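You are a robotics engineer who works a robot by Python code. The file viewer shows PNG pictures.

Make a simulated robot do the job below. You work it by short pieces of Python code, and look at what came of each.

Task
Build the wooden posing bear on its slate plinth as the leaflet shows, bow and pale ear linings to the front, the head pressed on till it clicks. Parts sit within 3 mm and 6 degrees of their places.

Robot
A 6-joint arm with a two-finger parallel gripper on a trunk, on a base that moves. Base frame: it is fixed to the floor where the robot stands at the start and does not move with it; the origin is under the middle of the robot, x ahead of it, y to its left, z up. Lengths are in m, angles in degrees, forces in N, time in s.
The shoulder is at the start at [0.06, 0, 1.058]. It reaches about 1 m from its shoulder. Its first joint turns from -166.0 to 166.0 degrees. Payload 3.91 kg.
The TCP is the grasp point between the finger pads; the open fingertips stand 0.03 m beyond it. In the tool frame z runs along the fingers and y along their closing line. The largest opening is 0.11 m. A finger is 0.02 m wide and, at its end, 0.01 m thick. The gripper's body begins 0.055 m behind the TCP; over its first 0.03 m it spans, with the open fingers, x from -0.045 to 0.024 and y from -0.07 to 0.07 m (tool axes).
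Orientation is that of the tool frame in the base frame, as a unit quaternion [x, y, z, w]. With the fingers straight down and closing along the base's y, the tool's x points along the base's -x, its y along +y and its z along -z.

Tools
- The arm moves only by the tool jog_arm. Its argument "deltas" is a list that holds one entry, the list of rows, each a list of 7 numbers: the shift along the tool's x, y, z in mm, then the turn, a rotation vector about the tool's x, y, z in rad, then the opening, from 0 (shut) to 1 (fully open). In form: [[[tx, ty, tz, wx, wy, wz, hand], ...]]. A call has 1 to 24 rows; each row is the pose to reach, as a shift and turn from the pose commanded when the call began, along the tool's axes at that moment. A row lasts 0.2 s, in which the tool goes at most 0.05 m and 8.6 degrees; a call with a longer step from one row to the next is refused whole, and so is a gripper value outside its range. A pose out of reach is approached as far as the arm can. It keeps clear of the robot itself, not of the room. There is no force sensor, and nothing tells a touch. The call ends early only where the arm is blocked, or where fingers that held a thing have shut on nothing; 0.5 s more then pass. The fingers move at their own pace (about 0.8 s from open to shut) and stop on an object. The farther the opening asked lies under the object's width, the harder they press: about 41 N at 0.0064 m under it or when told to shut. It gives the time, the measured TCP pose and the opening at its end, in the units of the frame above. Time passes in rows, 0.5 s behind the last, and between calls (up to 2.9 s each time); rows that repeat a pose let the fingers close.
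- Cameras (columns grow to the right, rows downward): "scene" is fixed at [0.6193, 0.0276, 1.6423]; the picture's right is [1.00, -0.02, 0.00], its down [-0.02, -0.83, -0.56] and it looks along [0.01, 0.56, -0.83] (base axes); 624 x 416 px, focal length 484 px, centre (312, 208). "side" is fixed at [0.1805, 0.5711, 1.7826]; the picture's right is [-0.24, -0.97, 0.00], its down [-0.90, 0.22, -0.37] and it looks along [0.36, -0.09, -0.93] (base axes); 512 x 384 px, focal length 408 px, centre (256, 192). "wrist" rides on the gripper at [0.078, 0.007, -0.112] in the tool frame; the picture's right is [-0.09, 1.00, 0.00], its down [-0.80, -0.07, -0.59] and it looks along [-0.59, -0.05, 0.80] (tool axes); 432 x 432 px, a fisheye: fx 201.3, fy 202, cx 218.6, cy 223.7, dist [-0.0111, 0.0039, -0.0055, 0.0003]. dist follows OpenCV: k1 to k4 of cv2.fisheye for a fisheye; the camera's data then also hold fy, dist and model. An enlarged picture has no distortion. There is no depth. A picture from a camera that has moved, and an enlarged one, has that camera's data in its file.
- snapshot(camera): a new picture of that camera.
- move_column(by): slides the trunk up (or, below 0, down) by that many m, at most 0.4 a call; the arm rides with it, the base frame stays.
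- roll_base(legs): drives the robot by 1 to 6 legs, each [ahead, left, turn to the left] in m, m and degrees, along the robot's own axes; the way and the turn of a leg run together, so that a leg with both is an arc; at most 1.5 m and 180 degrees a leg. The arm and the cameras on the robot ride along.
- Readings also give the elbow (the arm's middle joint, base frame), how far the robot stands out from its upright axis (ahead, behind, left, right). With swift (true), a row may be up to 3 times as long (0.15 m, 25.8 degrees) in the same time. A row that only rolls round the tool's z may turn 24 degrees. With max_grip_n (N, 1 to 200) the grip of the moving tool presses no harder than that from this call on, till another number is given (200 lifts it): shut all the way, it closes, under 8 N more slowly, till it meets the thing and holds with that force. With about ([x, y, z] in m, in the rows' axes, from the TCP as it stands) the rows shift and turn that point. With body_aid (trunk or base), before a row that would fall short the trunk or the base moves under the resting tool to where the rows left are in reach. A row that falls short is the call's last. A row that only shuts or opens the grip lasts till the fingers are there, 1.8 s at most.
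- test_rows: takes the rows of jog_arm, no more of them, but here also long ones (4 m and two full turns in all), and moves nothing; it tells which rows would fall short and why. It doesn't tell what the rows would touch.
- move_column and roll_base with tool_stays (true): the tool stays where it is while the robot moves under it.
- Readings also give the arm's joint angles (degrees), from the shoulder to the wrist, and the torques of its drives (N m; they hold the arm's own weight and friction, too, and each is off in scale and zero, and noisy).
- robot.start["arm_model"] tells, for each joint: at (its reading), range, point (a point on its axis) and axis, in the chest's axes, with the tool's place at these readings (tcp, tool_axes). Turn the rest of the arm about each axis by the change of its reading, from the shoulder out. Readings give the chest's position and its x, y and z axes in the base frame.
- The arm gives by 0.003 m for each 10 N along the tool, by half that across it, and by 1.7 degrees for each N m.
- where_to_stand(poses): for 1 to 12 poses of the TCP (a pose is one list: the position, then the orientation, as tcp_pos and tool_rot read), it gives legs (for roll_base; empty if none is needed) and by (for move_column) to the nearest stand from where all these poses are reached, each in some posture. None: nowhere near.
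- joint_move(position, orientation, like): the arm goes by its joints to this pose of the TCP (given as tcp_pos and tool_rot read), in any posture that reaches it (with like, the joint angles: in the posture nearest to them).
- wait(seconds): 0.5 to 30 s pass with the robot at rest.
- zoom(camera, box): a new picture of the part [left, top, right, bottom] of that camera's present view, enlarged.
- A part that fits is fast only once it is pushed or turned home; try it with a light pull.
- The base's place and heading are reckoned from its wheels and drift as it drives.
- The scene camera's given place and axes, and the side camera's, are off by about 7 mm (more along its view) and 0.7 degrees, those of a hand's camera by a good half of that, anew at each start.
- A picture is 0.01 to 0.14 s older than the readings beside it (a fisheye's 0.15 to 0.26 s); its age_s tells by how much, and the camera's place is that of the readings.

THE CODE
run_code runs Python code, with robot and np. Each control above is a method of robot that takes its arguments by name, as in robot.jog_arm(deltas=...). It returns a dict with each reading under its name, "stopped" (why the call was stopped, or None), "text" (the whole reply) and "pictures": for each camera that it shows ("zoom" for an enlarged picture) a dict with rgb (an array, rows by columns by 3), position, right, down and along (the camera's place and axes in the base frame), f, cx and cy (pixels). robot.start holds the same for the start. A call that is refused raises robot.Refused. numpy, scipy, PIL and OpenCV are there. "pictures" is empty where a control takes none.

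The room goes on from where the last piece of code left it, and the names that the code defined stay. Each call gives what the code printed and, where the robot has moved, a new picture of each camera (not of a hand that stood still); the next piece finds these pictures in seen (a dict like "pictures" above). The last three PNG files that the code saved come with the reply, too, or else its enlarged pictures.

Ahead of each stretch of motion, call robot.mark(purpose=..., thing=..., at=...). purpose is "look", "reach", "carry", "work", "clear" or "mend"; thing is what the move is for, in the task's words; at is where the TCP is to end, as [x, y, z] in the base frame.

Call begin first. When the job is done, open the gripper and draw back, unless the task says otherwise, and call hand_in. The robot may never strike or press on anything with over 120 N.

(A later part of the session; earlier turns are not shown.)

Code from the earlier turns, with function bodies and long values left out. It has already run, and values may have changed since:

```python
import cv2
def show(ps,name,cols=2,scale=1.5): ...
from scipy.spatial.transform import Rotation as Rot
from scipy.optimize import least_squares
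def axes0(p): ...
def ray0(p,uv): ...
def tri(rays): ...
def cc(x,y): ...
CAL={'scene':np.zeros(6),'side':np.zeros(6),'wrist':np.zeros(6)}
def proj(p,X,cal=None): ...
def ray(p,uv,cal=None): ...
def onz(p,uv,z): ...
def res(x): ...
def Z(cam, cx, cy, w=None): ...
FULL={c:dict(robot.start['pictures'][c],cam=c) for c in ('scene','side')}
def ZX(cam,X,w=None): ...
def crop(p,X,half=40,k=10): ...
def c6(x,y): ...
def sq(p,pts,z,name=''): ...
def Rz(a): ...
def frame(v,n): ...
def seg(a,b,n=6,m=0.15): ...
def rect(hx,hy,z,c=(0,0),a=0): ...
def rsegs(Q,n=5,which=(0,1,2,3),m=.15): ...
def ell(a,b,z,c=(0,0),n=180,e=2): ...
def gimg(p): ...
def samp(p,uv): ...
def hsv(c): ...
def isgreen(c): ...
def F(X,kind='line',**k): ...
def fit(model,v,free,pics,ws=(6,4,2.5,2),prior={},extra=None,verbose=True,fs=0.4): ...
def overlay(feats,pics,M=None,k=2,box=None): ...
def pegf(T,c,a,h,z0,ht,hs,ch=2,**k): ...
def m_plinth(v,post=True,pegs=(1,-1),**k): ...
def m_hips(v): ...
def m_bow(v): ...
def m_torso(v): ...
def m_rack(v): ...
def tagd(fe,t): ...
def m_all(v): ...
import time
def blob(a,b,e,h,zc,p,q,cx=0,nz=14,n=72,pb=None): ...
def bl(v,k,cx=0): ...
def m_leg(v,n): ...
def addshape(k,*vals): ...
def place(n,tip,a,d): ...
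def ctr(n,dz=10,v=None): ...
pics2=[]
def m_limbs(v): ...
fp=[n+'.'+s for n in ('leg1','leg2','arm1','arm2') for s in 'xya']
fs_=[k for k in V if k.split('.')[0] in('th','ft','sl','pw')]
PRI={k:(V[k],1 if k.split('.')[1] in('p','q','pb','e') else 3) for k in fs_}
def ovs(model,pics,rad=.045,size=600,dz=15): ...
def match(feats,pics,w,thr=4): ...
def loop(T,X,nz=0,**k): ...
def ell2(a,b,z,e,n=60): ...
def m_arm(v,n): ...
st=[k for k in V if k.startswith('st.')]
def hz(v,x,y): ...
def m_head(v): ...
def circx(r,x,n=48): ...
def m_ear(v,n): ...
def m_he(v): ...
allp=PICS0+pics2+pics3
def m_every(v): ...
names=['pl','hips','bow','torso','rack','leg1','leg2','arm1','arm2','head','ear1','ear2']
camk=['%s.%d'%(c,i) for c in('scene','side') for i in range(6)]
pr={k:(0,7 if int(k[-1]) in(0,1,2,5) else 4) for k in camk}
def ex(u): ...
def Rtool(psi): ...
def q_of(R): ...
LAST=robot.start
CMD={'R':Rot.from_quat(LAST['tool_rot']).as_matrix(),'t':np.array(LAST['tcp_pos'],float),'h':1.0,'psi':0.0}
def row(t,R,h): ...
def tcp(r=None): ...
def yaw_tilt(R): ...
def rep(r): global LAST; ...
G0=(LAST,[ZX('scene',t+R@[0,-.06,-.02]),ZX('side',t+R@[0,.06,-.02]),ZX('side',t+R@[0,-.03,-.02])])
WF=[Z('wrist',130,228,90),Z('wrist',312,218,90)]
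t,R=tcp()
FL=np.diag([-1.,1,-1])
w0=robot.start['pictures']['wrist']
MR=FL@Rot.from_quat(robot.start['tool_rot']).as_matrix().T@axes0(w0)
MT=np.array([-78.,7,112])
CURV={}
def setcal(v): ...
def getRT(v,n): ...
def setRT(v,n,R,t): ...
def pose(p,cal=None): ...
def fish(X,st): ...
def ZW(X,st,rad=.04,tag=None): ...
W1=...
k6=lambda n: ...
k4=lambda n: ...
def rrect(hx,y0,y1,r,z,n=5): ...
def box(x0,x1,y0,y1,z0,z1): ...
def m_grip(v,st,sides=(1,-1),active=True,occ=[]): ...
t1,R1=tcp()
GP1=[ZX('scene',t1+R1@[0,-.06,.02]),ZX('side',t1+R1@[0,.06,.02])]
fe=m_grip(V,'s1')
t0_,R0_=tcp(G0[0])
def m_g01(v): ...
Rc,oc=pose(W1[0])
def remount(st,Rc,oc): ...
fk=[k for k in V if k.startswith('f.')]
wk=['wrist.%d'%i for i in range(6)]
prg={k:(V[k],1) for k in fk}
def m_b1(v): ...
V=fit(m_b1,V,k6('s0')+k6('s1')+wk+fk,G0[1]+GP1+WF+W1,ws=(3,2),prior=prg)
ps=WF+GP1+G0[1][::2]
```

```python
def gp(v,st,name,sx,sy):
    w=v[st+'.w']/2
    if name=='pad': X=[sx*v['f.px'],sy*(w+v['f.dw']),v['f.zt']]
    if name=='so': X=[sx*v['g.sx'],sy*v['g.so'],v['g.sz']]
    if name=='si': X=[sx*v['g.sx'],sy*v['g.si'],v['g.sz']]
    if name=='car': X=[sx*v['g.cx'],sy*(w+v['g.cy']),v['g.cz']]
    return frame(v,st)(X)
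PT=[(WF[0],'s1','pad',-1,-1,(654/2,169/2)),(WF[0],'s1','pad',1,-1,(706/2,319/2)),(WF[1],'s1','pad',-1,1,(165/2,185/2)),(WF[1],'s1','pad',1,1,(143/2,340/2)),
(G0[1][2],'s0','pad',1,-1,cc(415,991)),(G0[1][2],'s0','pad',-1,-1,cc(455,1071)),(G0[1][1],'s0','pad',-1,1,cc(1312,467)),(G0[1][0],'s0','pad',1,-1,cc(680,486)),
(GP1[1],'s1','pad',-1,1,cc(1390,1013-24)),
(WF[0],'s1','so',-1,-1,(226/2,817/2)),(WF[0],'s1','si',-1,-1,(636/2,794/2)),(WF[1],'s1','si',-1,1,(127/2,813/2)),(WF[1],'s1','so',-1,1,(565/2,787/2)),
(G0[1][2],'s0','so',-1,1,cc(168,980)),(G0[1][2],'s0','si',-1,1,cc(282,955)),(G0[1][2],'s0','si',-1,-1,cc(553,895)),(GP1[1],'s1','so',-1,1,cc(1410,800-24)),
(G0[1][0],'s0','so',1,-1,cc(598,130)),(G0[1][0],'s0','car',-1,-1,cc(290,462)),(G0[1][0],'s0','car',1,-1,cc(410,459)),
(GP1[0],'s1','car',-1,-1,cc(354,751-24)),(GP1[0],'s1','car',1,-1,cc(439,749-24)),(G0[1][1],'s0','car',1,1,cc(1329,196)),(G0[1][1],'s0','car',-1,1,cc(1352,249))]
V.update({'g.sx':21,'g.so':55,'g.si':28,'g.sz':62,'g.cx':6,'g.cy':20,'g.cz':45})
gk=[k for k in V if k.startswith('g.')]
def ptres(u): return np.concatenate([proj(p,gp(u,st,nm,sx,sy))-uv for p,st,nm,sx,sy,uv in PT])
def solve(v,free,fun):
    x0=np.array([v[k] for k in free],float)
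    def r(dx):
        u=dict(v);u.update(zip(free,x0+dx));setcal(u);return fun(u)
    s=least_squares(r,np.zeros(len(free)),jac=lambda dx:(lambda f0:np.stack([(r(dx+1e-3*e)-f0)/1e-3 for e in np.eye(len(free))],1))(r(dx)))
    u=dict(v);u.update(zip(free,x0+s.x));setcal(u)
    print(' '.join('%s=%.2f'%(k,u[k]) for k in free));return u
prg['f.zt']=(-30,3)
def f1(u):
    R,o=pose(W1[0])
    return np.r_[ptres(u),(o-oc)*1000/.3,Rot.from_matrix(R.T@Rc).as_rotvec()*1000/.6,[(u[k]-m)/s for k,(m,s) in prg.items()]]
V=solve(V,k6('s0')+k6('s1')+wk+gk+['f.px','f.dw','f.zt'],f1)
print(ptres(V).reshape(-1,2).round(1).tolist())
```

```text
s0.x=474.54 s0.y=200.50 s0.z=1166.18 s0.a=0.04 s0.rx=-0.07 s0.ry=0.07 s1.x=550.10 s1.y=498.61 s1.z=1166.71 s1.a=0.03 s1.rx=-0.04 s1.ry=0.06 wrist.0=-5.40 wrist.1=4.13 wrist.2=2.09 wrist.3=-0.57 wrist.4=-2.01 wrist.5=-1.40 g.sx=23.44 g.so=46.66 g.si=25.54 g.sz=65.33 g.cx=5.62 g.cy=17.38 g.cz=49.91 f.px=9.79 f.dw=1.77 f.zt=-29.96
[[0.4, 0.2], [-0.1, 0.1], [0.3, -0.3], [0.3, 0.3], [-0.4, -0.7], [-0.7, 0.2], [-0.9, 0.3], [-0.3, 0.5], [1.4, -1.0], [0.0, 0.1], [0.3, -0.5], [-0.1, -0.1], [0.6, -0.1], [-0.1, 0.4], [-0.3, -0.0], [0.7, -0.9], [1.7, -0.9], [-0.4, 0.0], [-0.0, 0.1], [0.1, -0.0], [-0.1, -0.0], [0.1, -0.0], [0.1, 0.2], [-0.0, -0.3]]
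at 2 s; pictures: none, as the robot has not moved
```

```python
V.update({'f.bx':10.5,'f.tp':.7,'f.t':9.3,'f.t2':10})
for k in fk: prg[k]=(V[k],1)
prg['f.zt']=(-30,.05)
V=fit(m_g01,V,fk,G0[1]+GP1+WF,ws=(5,3),prior=prg,extra=lambda u:ptres(u)/.5)
t0=time.time()
shape=['post.h','peg.x','peg.y','peg.h','pl.c','pl.hy','tp.y','tp.z','tp.h','rack.hy','rack.hx','hips.h','hips.z1','hips.e','bow.h']
V=fit(m_b1,V,[n+'.'+s for n in names for s in 'xyza']+camk+k6('s0')+k6('s1')+wk+fk+gk+shape,allp+G0[1]+GP1+WF+W1,ws=(2,2),prior={**pr,**prg},extra=lambda u:np.r_[ex(u),ptres(u)/.4,(u['hips.z']-u['leg1.z'])/.1])
print(time.time()-t0)
print(ptres(V).reshape(-1,2).round(1).tolist())
ps=WF+GP1+G0[1][::2]
show([overlay(m_grip(V,p['tag']),[p],match(m_grip(V,p['tag']),[p],2),1)[0] for p in ps],'a.png',3,1)
V=fit(m_limbs,V,fp+fs_+st,pics2+W1,ws=(2,1.5),prior=PRI)
show(ovs(m_every,W1[:6])[1:]+ovs(m_every,W1[7:8]),'b.png',3,1)
```

```text
n 126 med 0.25 f.dw=1.68(0.03) f.zt=-30.00(0.04) f.px=9.79(0.03) f.bx=10.59(0.06) f.tp=0.23(0.13) f.py=4.47(0.81) f.t=10.18(0.09) f.t2=12.33(0.60) f.r=3.57(0.19) f.z1=1.02(0.12) f.z0=0.33(0.18) f.c=1.35(0.95)
n 4666 med 0.14 pl.x=628.37(1.51) pl.y=532.49(2.63) pl.z=833.57(3.76) pl.a=37.25(0.15) hips.x=807.41(1.49) hips.y=459.44(2.73) hips.z=811.20(3.76) hips.a=41.85(0.51) bow.x=513.62(1.59) bow.y=642.32(2.61) bow.z=809.57(3.76) bow.a=36.63(0.57) torso.x=588.80(1.81) torso.y=820.85(2.62) torso.z=811.96(3.77) torso.a=-53.65(0.15) rack.x=707.99(1.48) rack.y=409.65(2.67) rack.z=825.51(3.76) rack.a=41.54(0.16) leg1.x=642.33(1.49) leg1.y=372.03(2.64) leg1.z=811.17(3.76) leg1.a=29.99(0.16) leg2.x=402.45(1.68) leg2.y=718.49(2.62) leg2.z=811.23(3.76) leg2.a=39.51(0.16) arm1.x=735.17(1.50) arm1.y=329.34(2.68) arm1.z=811.43(3.76) arm1.a=23.51(0.16) arm2.x=697.60(1.54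) arm2.y=580.48(2.66) arm2.z=811.41(3.76) arm2.a=218.10(0.16) head.x=371.44(1.82) head.y=826.04(2.62) head.z=811.59(3.76) head.a=-97.64(0.17) ear1.x=692.52(1.48) ear1.y=427.04(2.66) ear1.z=840.46(3.76) ear1.a=41.67(0.20) ear2.x=723.42(1.49) ear2.y=392.20(2.68) ear2.z=840.45(3.76) ear2.a=41.58(0.21) scene.0=-1.64(0.24) scene.1=-8.74(1.46) scene.2=5.26(2.17) scene.3=10.86(1.79) scene.4=1.24(2.79) scene.5=4.88(3.65) side.0=-0.15(0.25) side.1=-3.00(0.98) side.2=5.51(2.42) side.3=-1.23(2.68) side.4=-6.52(2.09) side.5=5.24(3.51) s0.x=485.14(1.58) s0.y=203.07(2.60) s0.z=1165.27(3.76) s0.a=0.03(0.15) s0.rx=0.02(0.03) s0.ry=0.08(0.03) s1.x=560.63(1.49) s1.y=500.52(2.61) s1.z=1165.68(3.76) s1.a=0.01(0.15) s1.rx=-0.08(0.02) s1.ry=0.09(0.04) wrist.0=-6.20(0.59) wrist.1=3.61(0.48) wrist.2=1.91(0.39) wrist.3=-0.51(0.06) wrist.4=-2.11(0.10) wrist.5=-1.03(0.13) f.dw=1.65(0.04) f.zt=-30.00(0.05) f.px=9.76(0.04) f.bx=10.56(0.07) f.tp=0.27(0.14) f.py=4.19(0.81) f.t=10.57(0.13) f.t2=11.12(0.57) f.r=3.54(0.22) f.z1=1.74(0.19) f.z0=0.49(0.21) f.c=1.29(0.96) g.sx=23.32(0.05) g.so=46.59(0.06) g.si=25.51(0.04) g.sz=65.09(0.10) g.cx=5.61(0.03) g.cy=17.33(0.07) g.cz=49.94(0.15) post.h=102.91(0.06) peg.x=-48.12(0.02) peg.y=30.04(0.01) peg.h=12.40(0.04) pl.c=-36.39(0.03) pl.hy=75.42(0.03) tp.y=43.04(0.03) tp.z=12.46(0.08) tp.h=11.21(0.08) rack.hy=40.56(0.03) rack.hx=18.28(0.03) hips.h=32.52(0.13) hips.z1=6.99(0.15) hips.e=3.69(0.08) bow.h=8.60(0.09)
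31.353759765625
[[0.7, -0.3], [0.2, -0.4], [0.5, -0.7], [0.5, -0.1], [-0.4, -0.3], [-0.8, 0.5], [-0.9, 0.3], [-0.2, -0.4], [2.6, -1.0], [0.1, 0.0], [0.2, -0.5], [-0.2, 0.1], [0.6, 0.2], [-0.3, 0.5], [-0.4, 0.2], [0.6, -0.5], [2.1, -0.5], [-0.2, 0.3], [0.0, 0.2], [0.2, 0.1], [0.3, -0.0], [0.5, 0.0], [0.2, 0.0], [0.0, -0.5]]
n 1242 med 0.12 leg1.x=642.24(0.08) leg1.y=371.99(0.05) leg1.a=29.95(0.06) leg2.x=402.40(0.08) leg2.y=718.44(0.06) leg2.a=39.54(0.07) arm1.x=735.16(0.06) arm1.y=329.33(0.03) arm1.a=23.47(0.05) arm2.x=697.61(0.05) arm2.y=580.50(0.04) arm2.a=218.05(0.05) th.ra=26.91(0.11) th.rb=14.16(0.03) th.e=2.60(0.02) th.h=25.24(0.42) th.zc=13.86(1.00) th.p=4.68(0.64) th.q=3.15(0.47) th.pb=0.47(0.02) ft.ra=9.70(0.05) ft.rb=15.83(0.05) ft.e=2.07(0.03) ft.h=42.63(0.42) ft.zc=11.69(0.67) ft.p=8.67(0.62) ft.q=4.35(0.63) ft.pb=1.32(0.04) ft.x=-26.42(0.10) sl.ra=22.64(0.10) sl.rb=11.20(0.06) sl.e=2.79(0.03) sl.h=21.11(0.54) sl.zc=9.05(0.29) sl.p=4.09(0.27) sl.q=3.03(0.51) sl.pb=0.50(0.30) pw.ra=11.23(0.06) pw.rb=11.19(0.04) pw.e=1.99(0.02) pw.h=20.14(0.39) pw.zc=5.05(0.24) pw.p=7.26(0.58) pw.q=3.53(0.57) pw.pb=2.08(0.12) pw.x=-26.27(0.07) st.ra=22.68(0.09) st.rb=11.41(0.06) st.e=2.78(0.03) st.z0=4.04(0.15) st.z1=8.25(0.15)
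at 2 s; pictures: a.png, b.png
```

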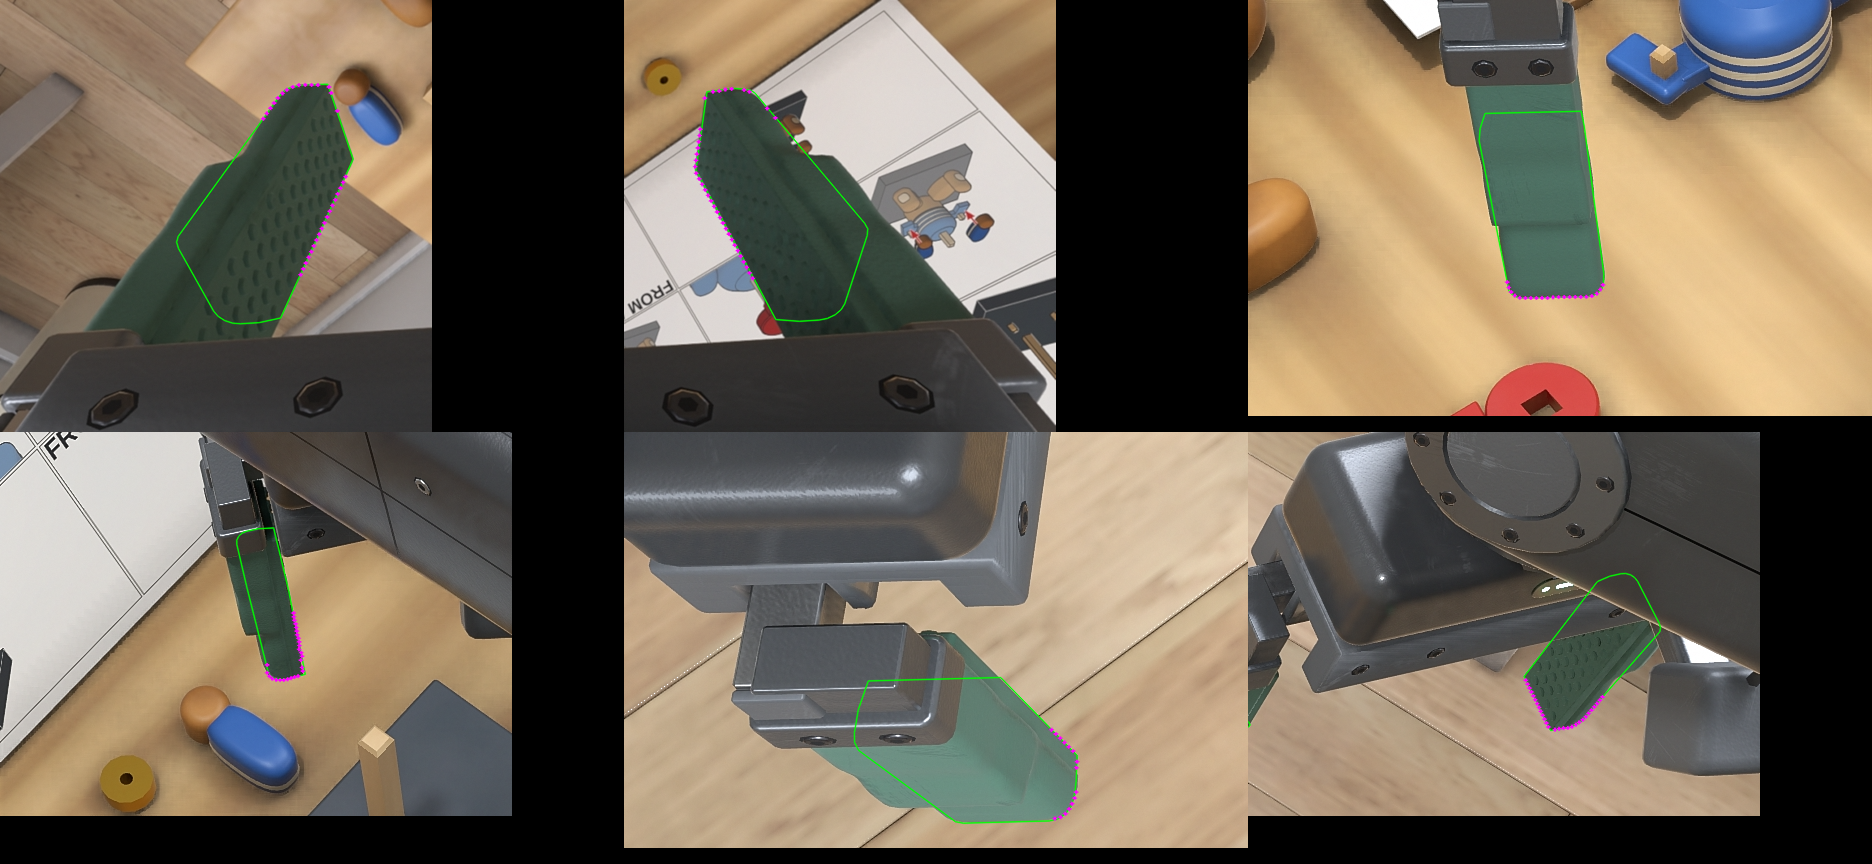

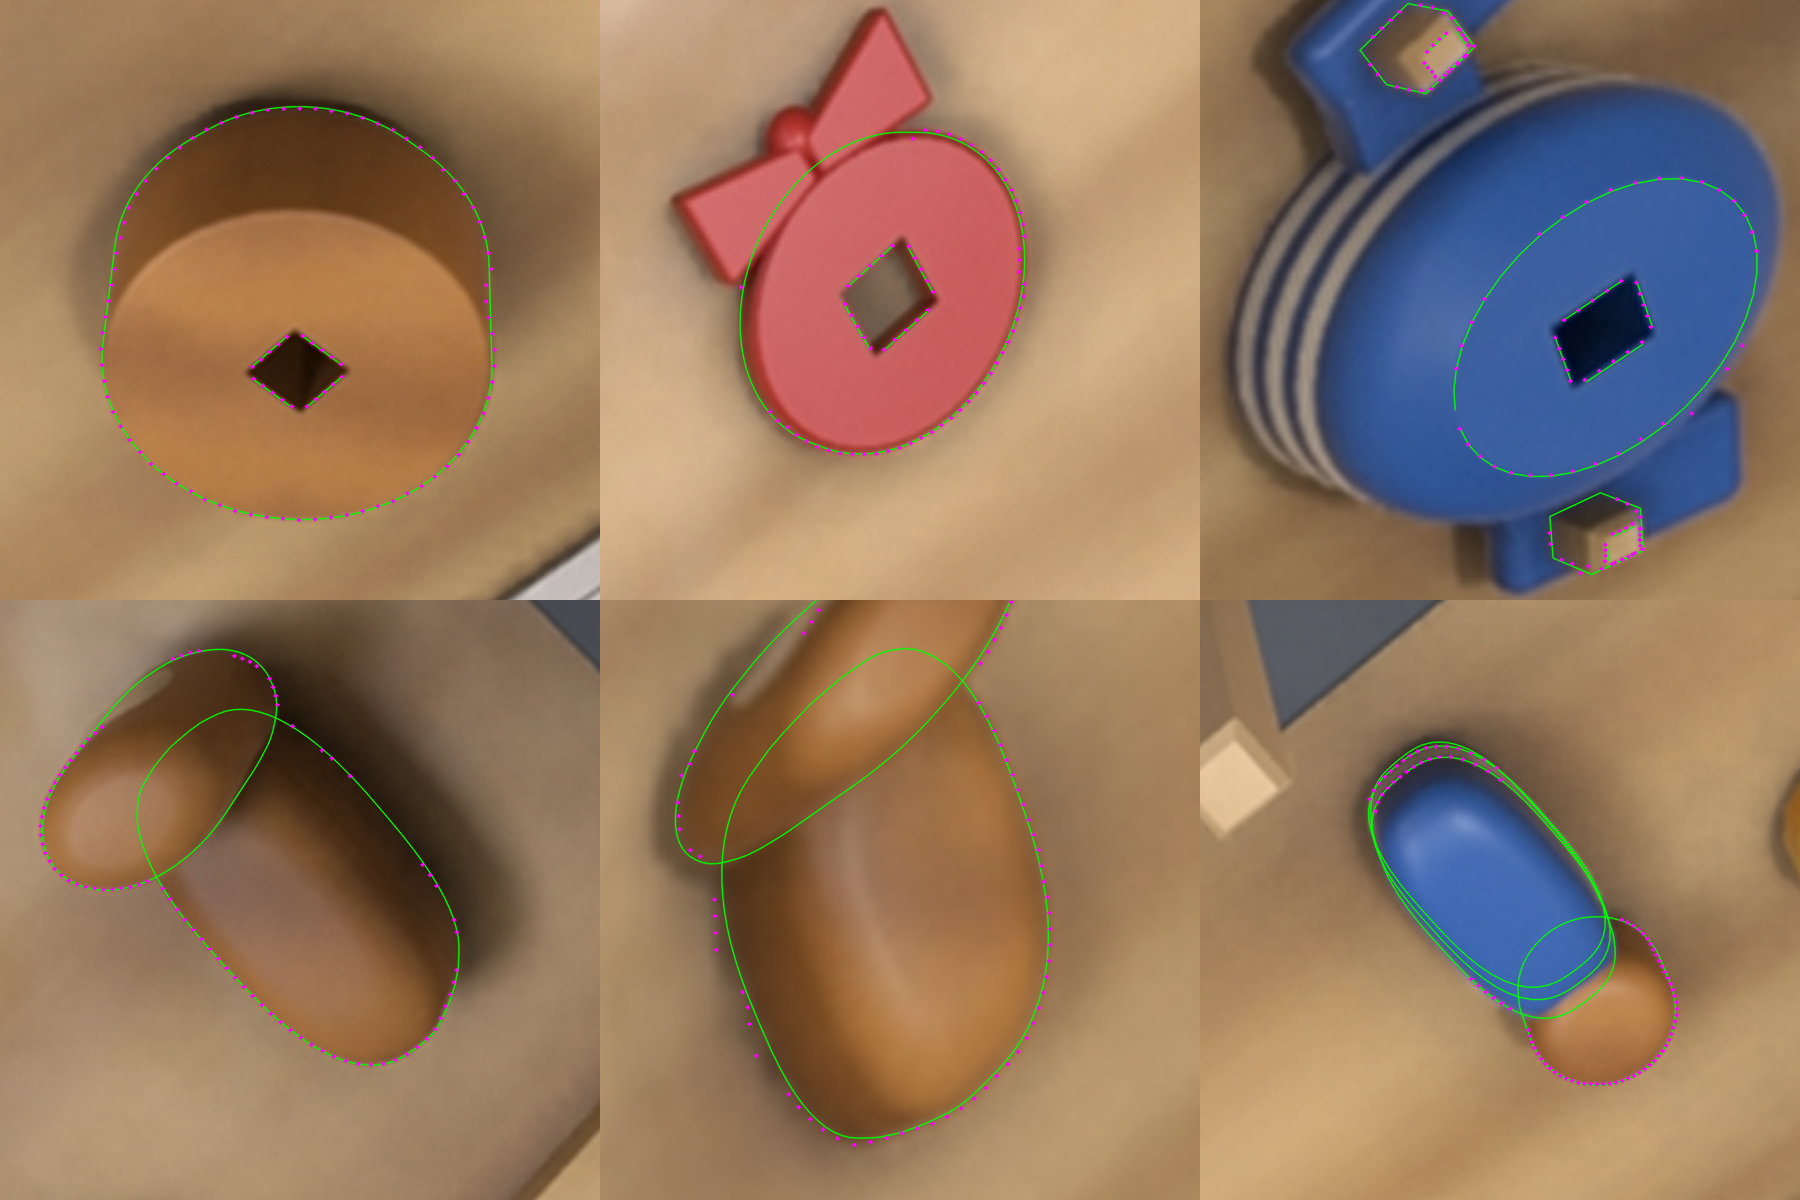

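```python
def regauge(d):
    for k in list(V):
        n,s=k.rsplit('.',1) if '.' in k else (k,'')
        if n in names+STN and s in 'xyz' and s: V[k]+=d['xyz'.index(s)]
    for c in('scene','side'):
        e=axes0(FULL[c]).T@d
        for i in range(3): V['%s.%d'%(c,i+3)]+=e[i]
    setcal(V)
STN=['s0','s1']
d=CMD['t']*1000-getRT(V,'s1')[1];regauge(d);ZT=809.3+d[2];print(d,ZT)
ZB={n:ZT-V[n+'.z'] for n in names};print(ZB)
VT=dict(V)
CMD.update(rx=0.,ry=0.)
def Rcmd(a,rx,ry): return Rz(a)@Rot.from_rotvec(np.radians([rx,ry,0])).as_matrix()@FL
KEYS=['x','y','z','a','rx','ry']
def cur(): return np.r_[CMD['t']*1000,CMD['psi'],CMD['rx'],CMD['ry']]
def plan(segs):
    n=int(np.ceil(max(s[1] for s in segs)));tt=np.arange(1,n+1.)
    c=np.r_[cur(),CMD['h']*110];Q=np.tile(c,(n,1))
    for a,b,dd in segs:
        u=np.clip((tt-a)/(b-a),0,1);s=u if dd.get('lin') else (1-np.cos(np.pi*u))/2
        for i,k in enumerate(KEYS+['w']):
            if k in dd:
                Q[:,i]+=(dd[k]-c[i])*s;c[i]=dd[k]
    return Q
def go(segs,dry=False,**kw):
    Q=plan(segs);Q[:,6]=np.clip(Q[:,6],0,110);dq=np.diff(np.r_[[cur()],Q[:,:6]],axis=0)
    print('rows',len(Q),'max step',np.linalg.norm(dq[:,:3],axis=1).max().round(1),abs(dq[:,3]).max().round(1))
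    rows=[row(q[:3]/1000,Rcmd(*q[3:6]),q[6]/110) for q in Q]
    if dry:
        print(Q.round(1));print(robot.test_rows(deltas=[rows])['text']);return Q
    r=robot.jog_arm(deltas=[rows],**kw)
    q=Q[-1];CMD.update(t=q[:3]/1000,psi=q[3],rx=q[4],ry=q[5],R=Rcmd(*q[3:6]),h=q[6]/110)
    rep(r)
    if r['stopped']: print(r['text']);raise RuntimeError('stopped')
    return r
def mark(p,thing,at): robot.mark(purpose=p,thing=thing,at=[round(float(x)/1000,4) for x in at[:3]])
def xyz(n,v=None): return getRT(V if v is None else v,n)[1]
g=xyz('hips');g[2]=ZT+21.5+30
mark('reach','hips of the bear',g)
go([(0,11,dict(x=g[0],y=g[1],a=V['hips.a'])),(0,9,dict(w=76)),(1,13,dict(z=g[2]+30))])
```

```text
[-8.6347  5.383   5.6174] 814.9173505795186
{'pl': np.float64(-24.26870576674139), 'hips': np.float64(-1.8980413253949564), 'bow': np.float64(-0.26521664755205165), 'torso': np.float64(-2.6629996818336394), 'rack': np.float64(-16.21218638153823), 'leg1': np.float64(-1.8740637991719495), 'leg2': np.float64(-1.9333959471056232), 'arm1': np.float64(-2.128283528723955), 'arm2': np.float64(-2.111060948205136), 'head': np.float64(-2.2923828604181153), 'ear1': np.float64(-31.160395030668496), 'ear2': np.float64(-31.146396361712846)}
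rows 13 max step 49.3 6.0
t 6.0 stopped None tcp [797.4 463.4 895.9] yaw,tilt [41.58 -0.11  0.04] err [-1.4 -1.4 -0.5] w 0.0771 
  q [-19.5, 64.1, 0.0, 49.1, 0.0, 66.7, -22.2] tau [0.16, -36.5, 0.75, -11.13, -0.78, -0.05, 0.11] chest [0.0779, 0.2981, 1.0574]
at 6 s; pictures: scene, wrist, side
```

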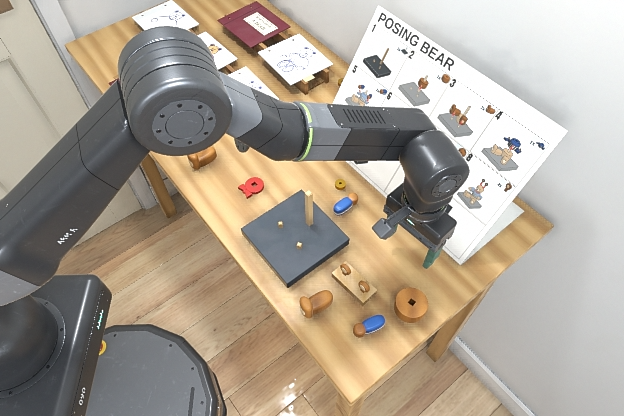

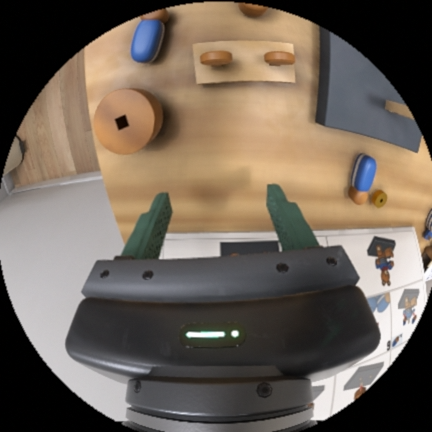

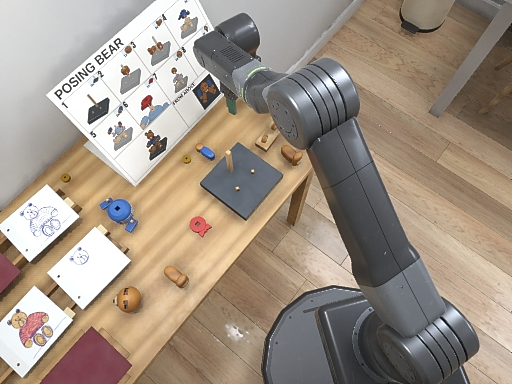

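```python
def m_hips(v,occ=[]):
    T=frame(v,'hips');h=v['hips.h']
    fe=[F(T(s),occ=occ) for s in rsegs(rect(v['hole'],v['hole'],h),8)]
    a,b=v['hips.ra'],v['hips.rb']
    fe.append(F(T(np.r_[ell(a-1,b-1,h),ell(a-.3,b-.3,h-.3),ell(a,b,h-1),ell(a+v['hips.d'],b+v['hips.d'],v['hips.z1']),ell(a-v['hips.e'],b-v['hips.e'],0)]),'sil',col='brown',name='hips',occ=occ))
    return fe
V['hips.ra']=V['hips.rb']=28.32
MOD={'pl':m_plinth,'hips':m_hips,'bow':m_bow,'torso':m_torso,'rack':m_rack,'head':m_head}
for n in('leg1','leg2'): MOD[n]=lambda v,n=n:m_leg(v,n)
for n in('arm1','arm2'): MOD[n]=lambda v,n=n:m_arm(v,n)
for n in('ear1','ear2'): MOD[n]=lambda v,n=n:m_ear(v,n)
SC={}
def station():
    s='s%d'%len(STN);STN.append(s);t,R=tcp();setRT(V,s,R@FL,t*1000);V[s+'.w']=LAST['width']*1000
    V[s+'.a']+=360*round((CMD['psi']-V[s+'.a'])/360)
    SC[s]=(cur(),np.array([V[k] for k in k6(s)]));setcal(V);return s
def offs(s):
    x=np.array([V[k] for k in k6(s)]);print(s,'true-cmd',(x-SC[s][0]).round(2),'true-read',(x-SC[s][1]).round(2));return x-SC[s][0]
s=station()
x=onz(FULL['scene'],(412,302),(ZT+34.4)/1000)*1000;print(x)
V['hips.x'],V['hips.y']=x[:2]
W2=[ZW(ctr(n,z),s,rad,n) for n,z,rad in(('arm1',10,.04),('arm2',10,.04),('ear1',0,.03),('ear2',0,.03))]
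V=fit(m_every,V,k6(s)[:3],W2,ws=(14,8),fs=2)
V=fit(m_every,V,k6(s),W2,ws=(4,2.5));offs(s)
def look(n,dz=15,cams=('scene','side')):
    out=[]
    for c in cams:
        p=ZX(c,ctr(n,dz));p['tag']=n;out.append(p)
    return out
def recheck(n,cams=('scene','side'),dz=15):
    ps=look(n,dz,cams);u=fit(MOD[n],V,[n+'.x',n+'.y',n+'.a'],ps,ws=(5,2),verbose=False)
    print(n,'n',sum(len(m[2]) for m in fit.M),np.round([u[k]-V[k] for k in k4(n)],2));setcal(V);return ps
for n in names:
    if n!='hips': recheck(n,('scene',) if n in('arm1','ear1','ear2','rack') else ('side',))
ph=look('hips',20,('scene',))+[ZW(ctr('hips',20),s,.04,'hips')]
show(overlay(m_hips(V),ph,None,1.5),'a.png',2,1)
```

```text
[795.4422 364.5323 849.3174]
n 237 med 2.07 s2.x=796.24(0.10) s2.y=461.14(0.08) s2.z=892.43(0.17)
n 160 med 0.57 s2.x=797.36(0.17) s2.y=459.58(0.12) s2.z=889.18(0.31) s2.a=41.58(0.02) s2.rx=1.05(0.13) s2.ry=0.36(0.13)
s2 true-cmd [-1.41 -5.24 -7.24 -0.27  1.05  0.36] true-read [-0.04 -3.82 -6.72 -0.    1.15  0.31]
pl n 220 [ 0.04 -0.03  0.   -0.02]
bow n 71 [0.04 0.01 0.   0.07]
torso n 133 [0.03 0.02 0.   0.03]
rack n 76 [0.01 0.01 0.   0.01]
leg1 n 98 [-0.05  0.01  0.    0.02]
leg2 n 109 [-0.13 -0.12  0.   -0.09]
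arm1 n 110 [ 0.01 -0.02  0.    0.07]
arm2 n 121 [-0.01  0.    0.   -0.04]
head n 187 [-0.03 -0.01  0.    0.04]
ear1 n 90 [ 0.01  0.02  0.   -0.08]
ear2 n 90 [ 0.01 -0.    0.    0.05]
at 6 s; pictures: a.png
```

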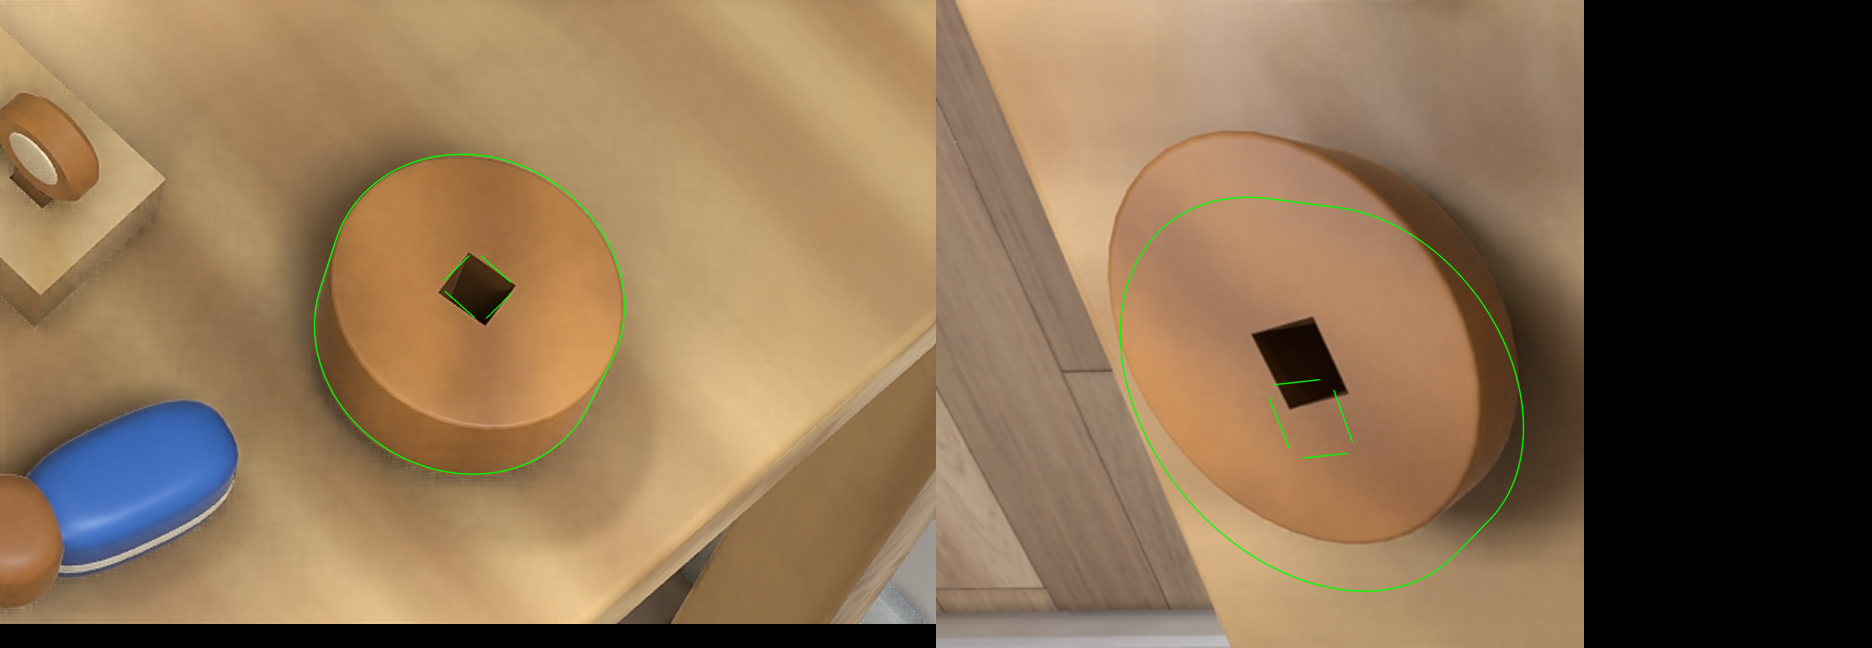

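```python
V['hips.a']=48
V=fit(m_hips,V,['hips.x','hips.y','hips.a'],ph[:1],ws=(5,3,2))
V.update(zip(k6(s),SC[s][1]));setcal(V)
def gpics(s):
    T=frame(V,s);out=[ZX('scene',T([0,-V[s+'.w']/4,-25])),ZX('side',T([0,V[s+'.w']/4,-25]))]
    for p in out: p['tag']=s
    return out
GP2=gpics(s)
show(overlay(m_grip(V,s),GP2,None,1.5),'a.png',2,1)
show(overlay(m_every(V),W2+ph[1:],None,1.2),'b.png',3,1)
```

```text
n 111 med 0.19 hips.x=795.24(0.02) hips.y=364.12(0.02) hips.a=49.05(0.53)
at 6 s; pictures: a.png, b.png
```

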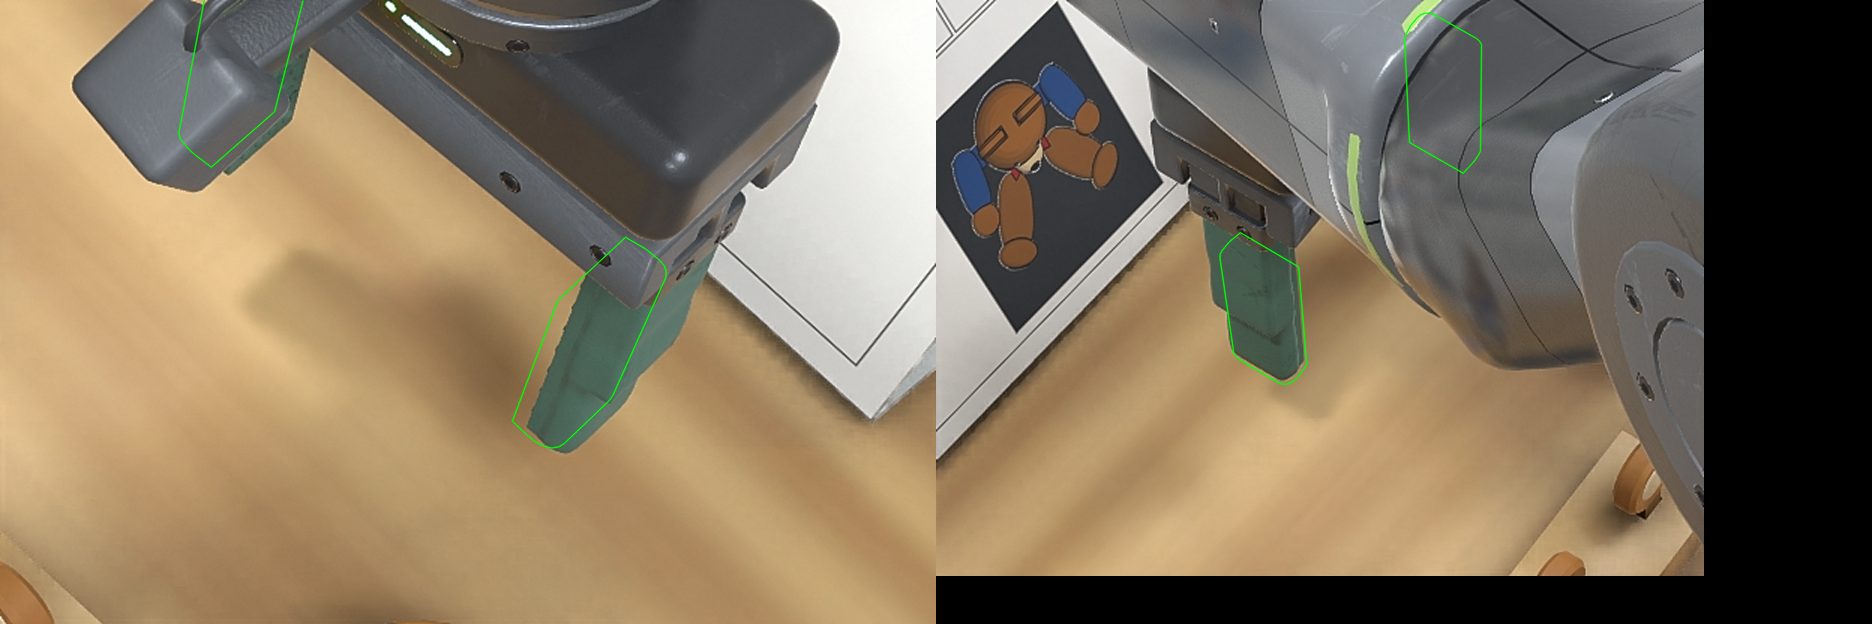

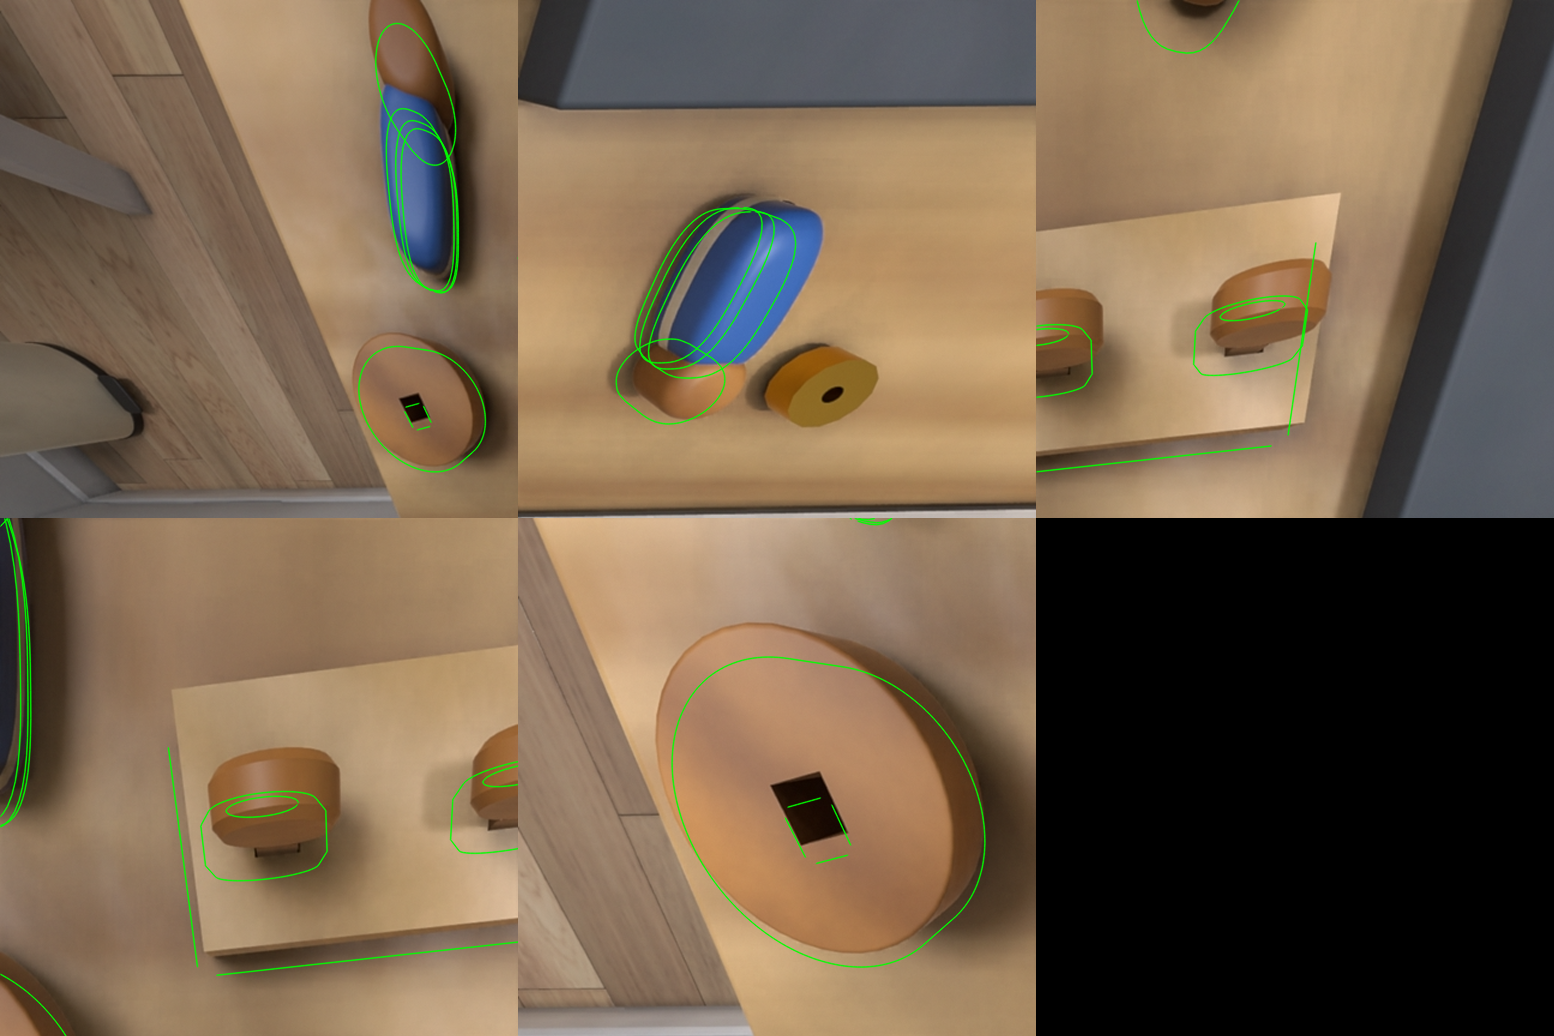

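```python
V=fit(lambda v:m_grip(v,s),V,k6(s)[:3],GP2,ws=(16,8,4),fs=1.5)
mm=lambda v:m_every(v)+tagd(m_grip(v,s),s)
V=fit(mm,V,k6(s)[:3],GP2+W2+ph,ws=(10,5),fs=1.5)
V=fit(mm,V,k6(s)+['hips.x','hips.y','hips.a'],GP2+W2+ph,ws=(4,2.5,2));offs(s)
def camtcp(p):
    R=axes0(p)@MR.T;return np.r_[np.array(p['position'])*1000-R@MT,yaw_tilt(R@FL)]
print('from cam data',camtcp(W2[0]),camtcp(W1[0]),camtcp(w0))
show(overlay(m_grip(V,s),GP2,None,1)+overlay(m_every(V),W2[1:]+ph[1:],None,1),'b.png',3,1)
```

```text
n 79 med 0.72 s2.x=801.10(0.12) s2.y=463.58(0.14) s2.z=892.24(0.35)
n 660 med 0.83 s2.x=801.74(0.03) s2.y=464.43(0.03) s2.z=892.07(0.06)
n 636 med 0.18 s2.x=801.90(0.03) s2.y=464.37(0.02) s2.z=891.58(0.04) s2.a=41.76(0.01) s2.rx=0.16(0.02) s2.ry=0.12(0.03) hips.x=795.20(0.02) hips.y=364.04(0.02) hips.a=49.16(0.31)
s2 true-cmd [ 3.13 -0.44 -4.84 -0.09  0.16  0.12] true-read [ 4.5   0.97 -4.32  0.18  0.26  0.08]
from cam data [795.5139 462.2446 895.8062  41.6269   0.0336   0.066 ] [ 550.461   504.342  1170.7503   -0.082    -0.075     0.1169] [ 474.7  208.1 1170.1    0.     0.     0. ]
at 6 s; pictures: b.png
```

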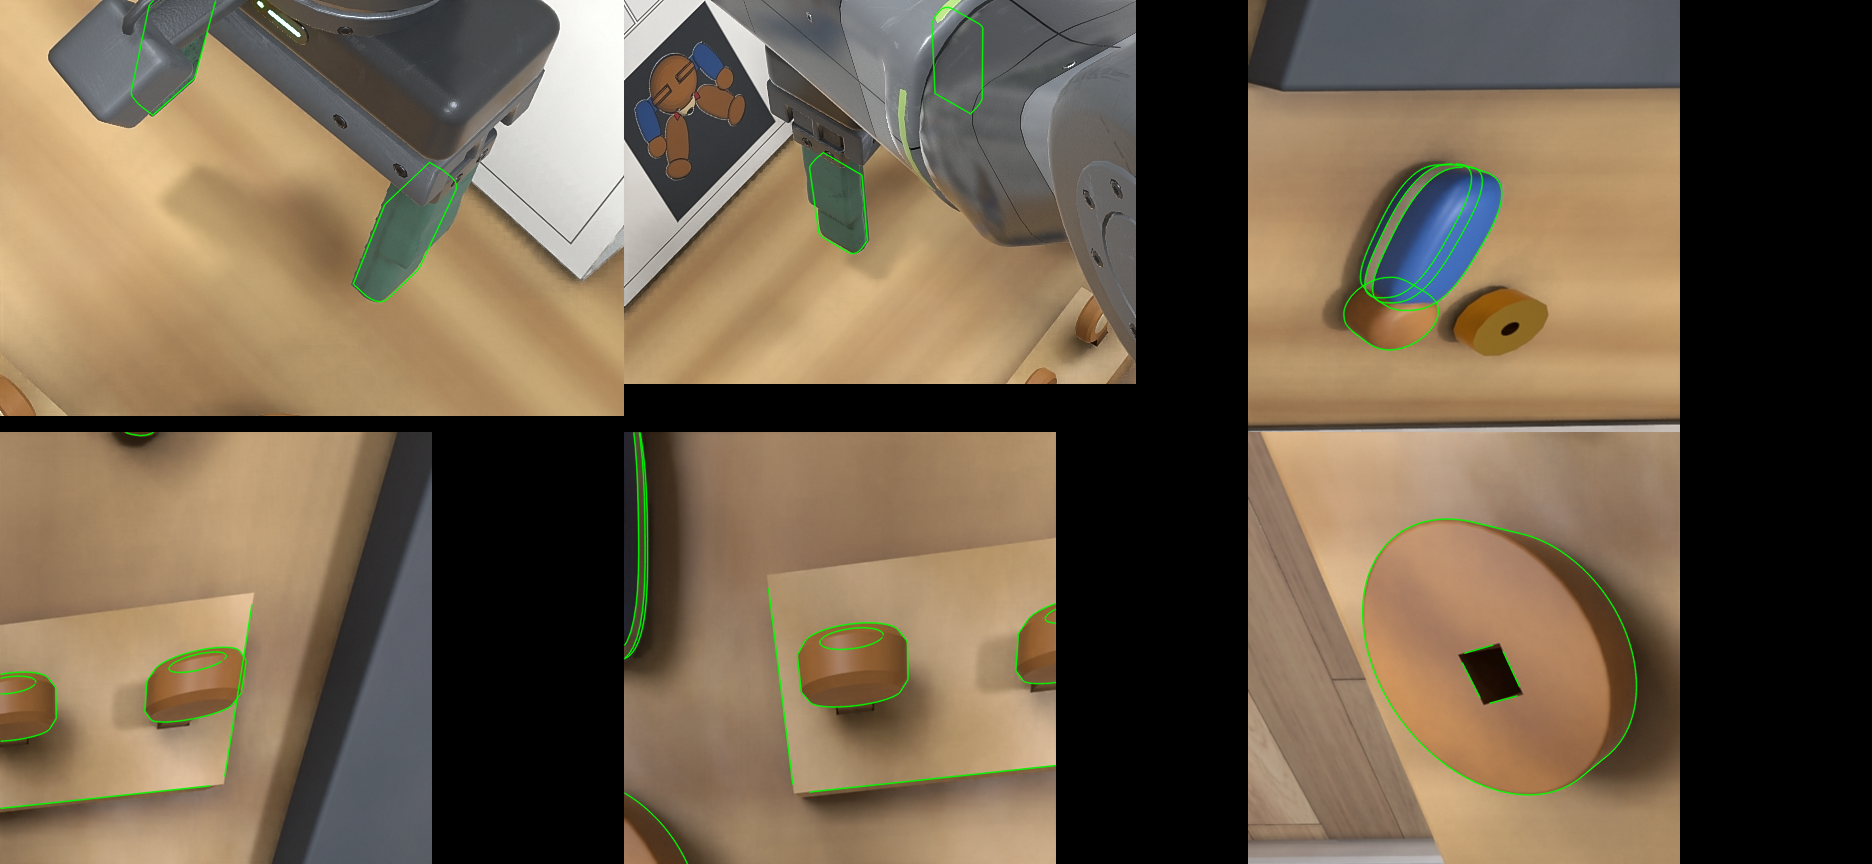

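```python
SCALE=1.014
GOOD=['s2']
def toc(X,a=None):
    num=0;den=0
    for s_ in GOOD:
        x=xyz(s_);w=1/(np.sum((X-x)**2)+25**2)**1.5
        num=num+w*(SC[s_][0][:3]+(X-x)/SCALE);den+=w
    return num/den
def tow(c):
    X=np.array(c,float)
    for i in range(4): X=X+(c-toc(X))*SCALE
    return X
_station=station
def station():
    s=_station();x=tow(cur()[:3]);V.update(zip(k6(s),np.r_[x,cur()[3:]]));setcal(V);return s
g=xyz('hips');g[2]=ZT+21.5+30;g=toc(g)
mark('reach','hips of the bear',g)
go([(0,5,dict(x=g[0],y=g[1],a=V['hips.a'])),(4,8,dict(z=g[2]))])
s=station()
ph=look('hips',20)+[ZW(ctr('hips',20),s,.045,'hips')]
W3=[ZW(ctr(n,z),s,rad,n) for n,z,rad in(('arm1',10,.04),('ear1',0,.03),('ear2',0,.03))]
GP=gpics(s)
mm=lambda v:m_every(v)+tagd(m_grip(v,s),s)
V=fit(mm,V,k6(s)[:3],GP+W3+ph,ws=(10,5),fs=1.5)
V=fit(mm,V,k6(s)+['hips.x','hips.y','hips.a'],GP+W3+ph,ws=(4,2.5,2));offs(s);print(camtcp(W3[0]))
show(overlay(m_hips(V)+m_grip(V,s),ph,None,1),'a.png',3,1)
```

```text
rows 8 max step 30.6 2.3
t 7.9 stopped None tcp [791.5 364.3 872.9] yaw,tilt [48.93  0.2   0.16] err [-0.7 -1.6  1.3] w 0.0771 
  q [-11.5, 63.3, 0.0, 55.4, 0.0, 61.4, -37.4] tau [-0.37, -35.34, 0.96, -9.88, -0.78, -0.23, 0.23] chest [0.0779, 0.2977, 1.0574]
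n 561 med 0.76 s3.x=794.25(0.03) s3.y=364.04(0.04) s3.z=869.36(0.08)
n 542 med 0.18 s3.x=794.24(0.02) s3.y=363.71(0.03) s3.z=869.00(0.04) s3.a=48.93(0.01) s3.rx=0.20(0.02) s3.ry=0.15(0.04) hips.x=795.21(0.02) hips.y=364.09(0.02) hips.a=49.26(0.33)
s3 true-cmd [ 2.08 -2.15 -2.6  -0.23  0.2   0.15] true-read [ 2.74 -0.59 -3.9   0.    0.01 -0.01]
[790.8823 364.0117 871.1838  48.7713   0.2092   0.1408]
at 8 s; pictures: scene, wrist, side, a.png
```

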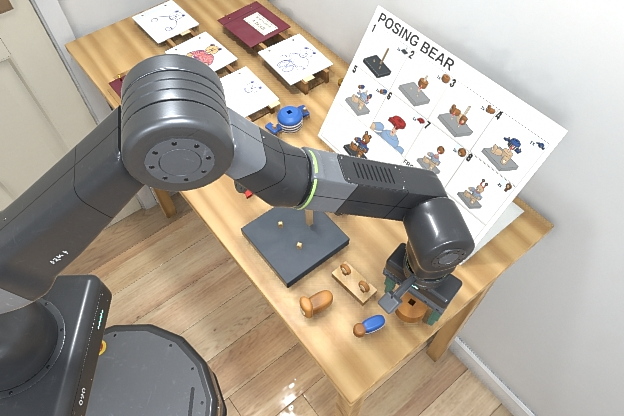

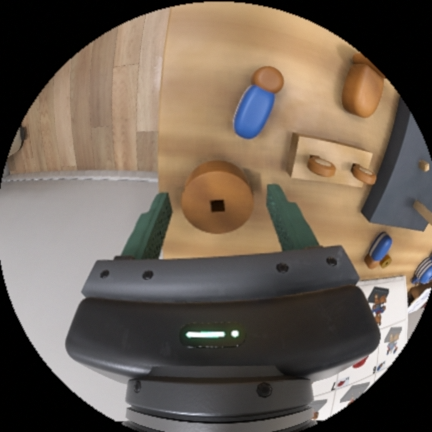

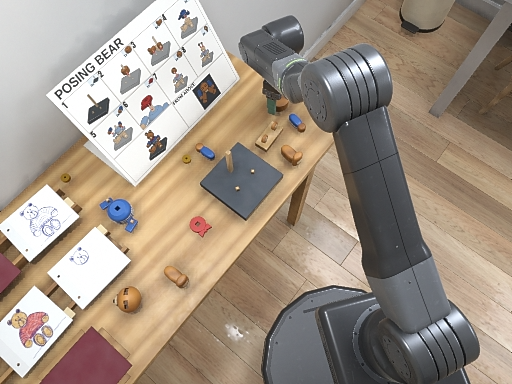

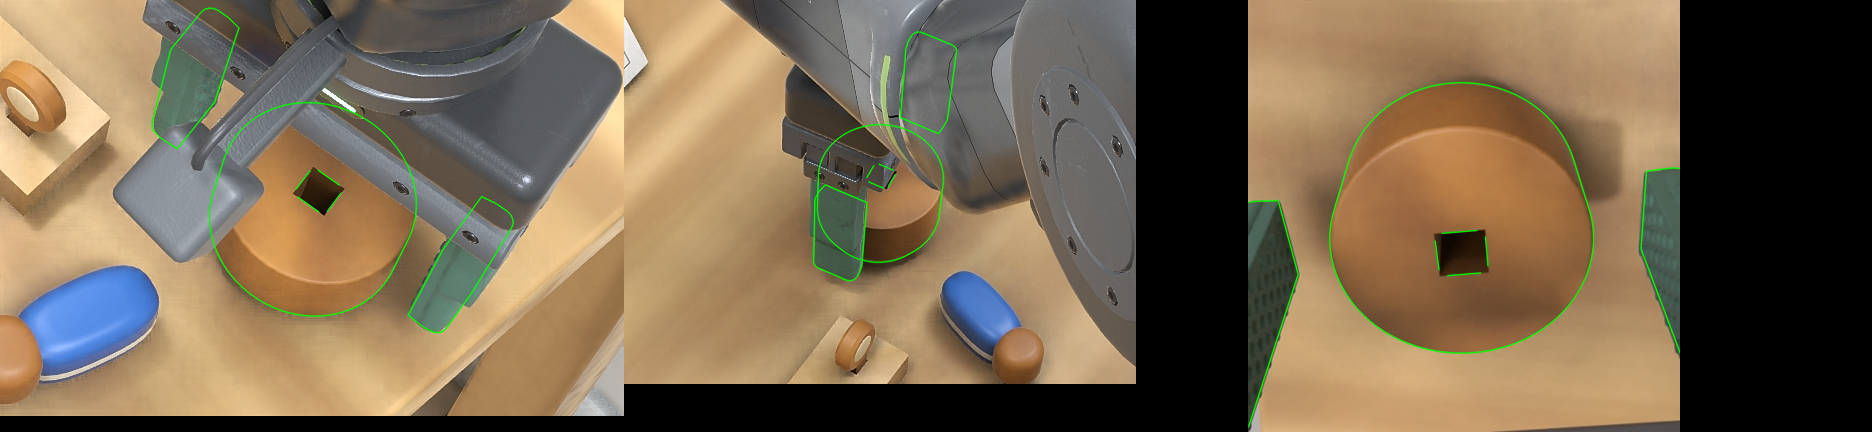

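```python
ph=look('hips',20)+[ZW(ctr('hips',20),s,.045,'hips')]
W3=[ZW(ctr(n,z),s,rad,n) for n,z,rad in(('arm1',10,.04),('ear1',0,.03),('ear2',0,.03))]
GP=gpics(s)
V=fit(mm,V,k6(s)[:3],GP+W3+ph,ws=(8,4),fs=1.5)
V=fit(mm,V,k6(s)+['hips.x','hips.y','hips.a'],GP+W3+ph,ws=(3,2));offs(s);print(camtcp(W3[0]))
print(robot.snapshot(camera='wrist')['text'])
```

```text
n 559 med 0.21 s3.x=794.24(0.02) s3.y=363.71(0.03) s3.z=869.03(0.06)
n 544 med 0.19 s3.x=794.28(0.02) s3.y=363.73(0.03) s3.z=868.96(0.04) s3.a=48.94(0.01) s3.rx=0.24(0.02) s3.ry=0.19(0.04) hips.x=795.20(0.02) hips.y=364.12(0.02) hips.a=49.28(0.35)
s3 true-cmd [ 2.11 -2.14 -2.64 -0.22  0.24  0.19] true-read [ 2.78 -0.57 -3.94  0.01  0.04  0.03]
[790.8823 364.0117 871.1838  48.7713   0.2092   0.1408]
taken
at 8 s; pictures: 153_zoom.png, 154_zoom.png, 155_zoom.png
```

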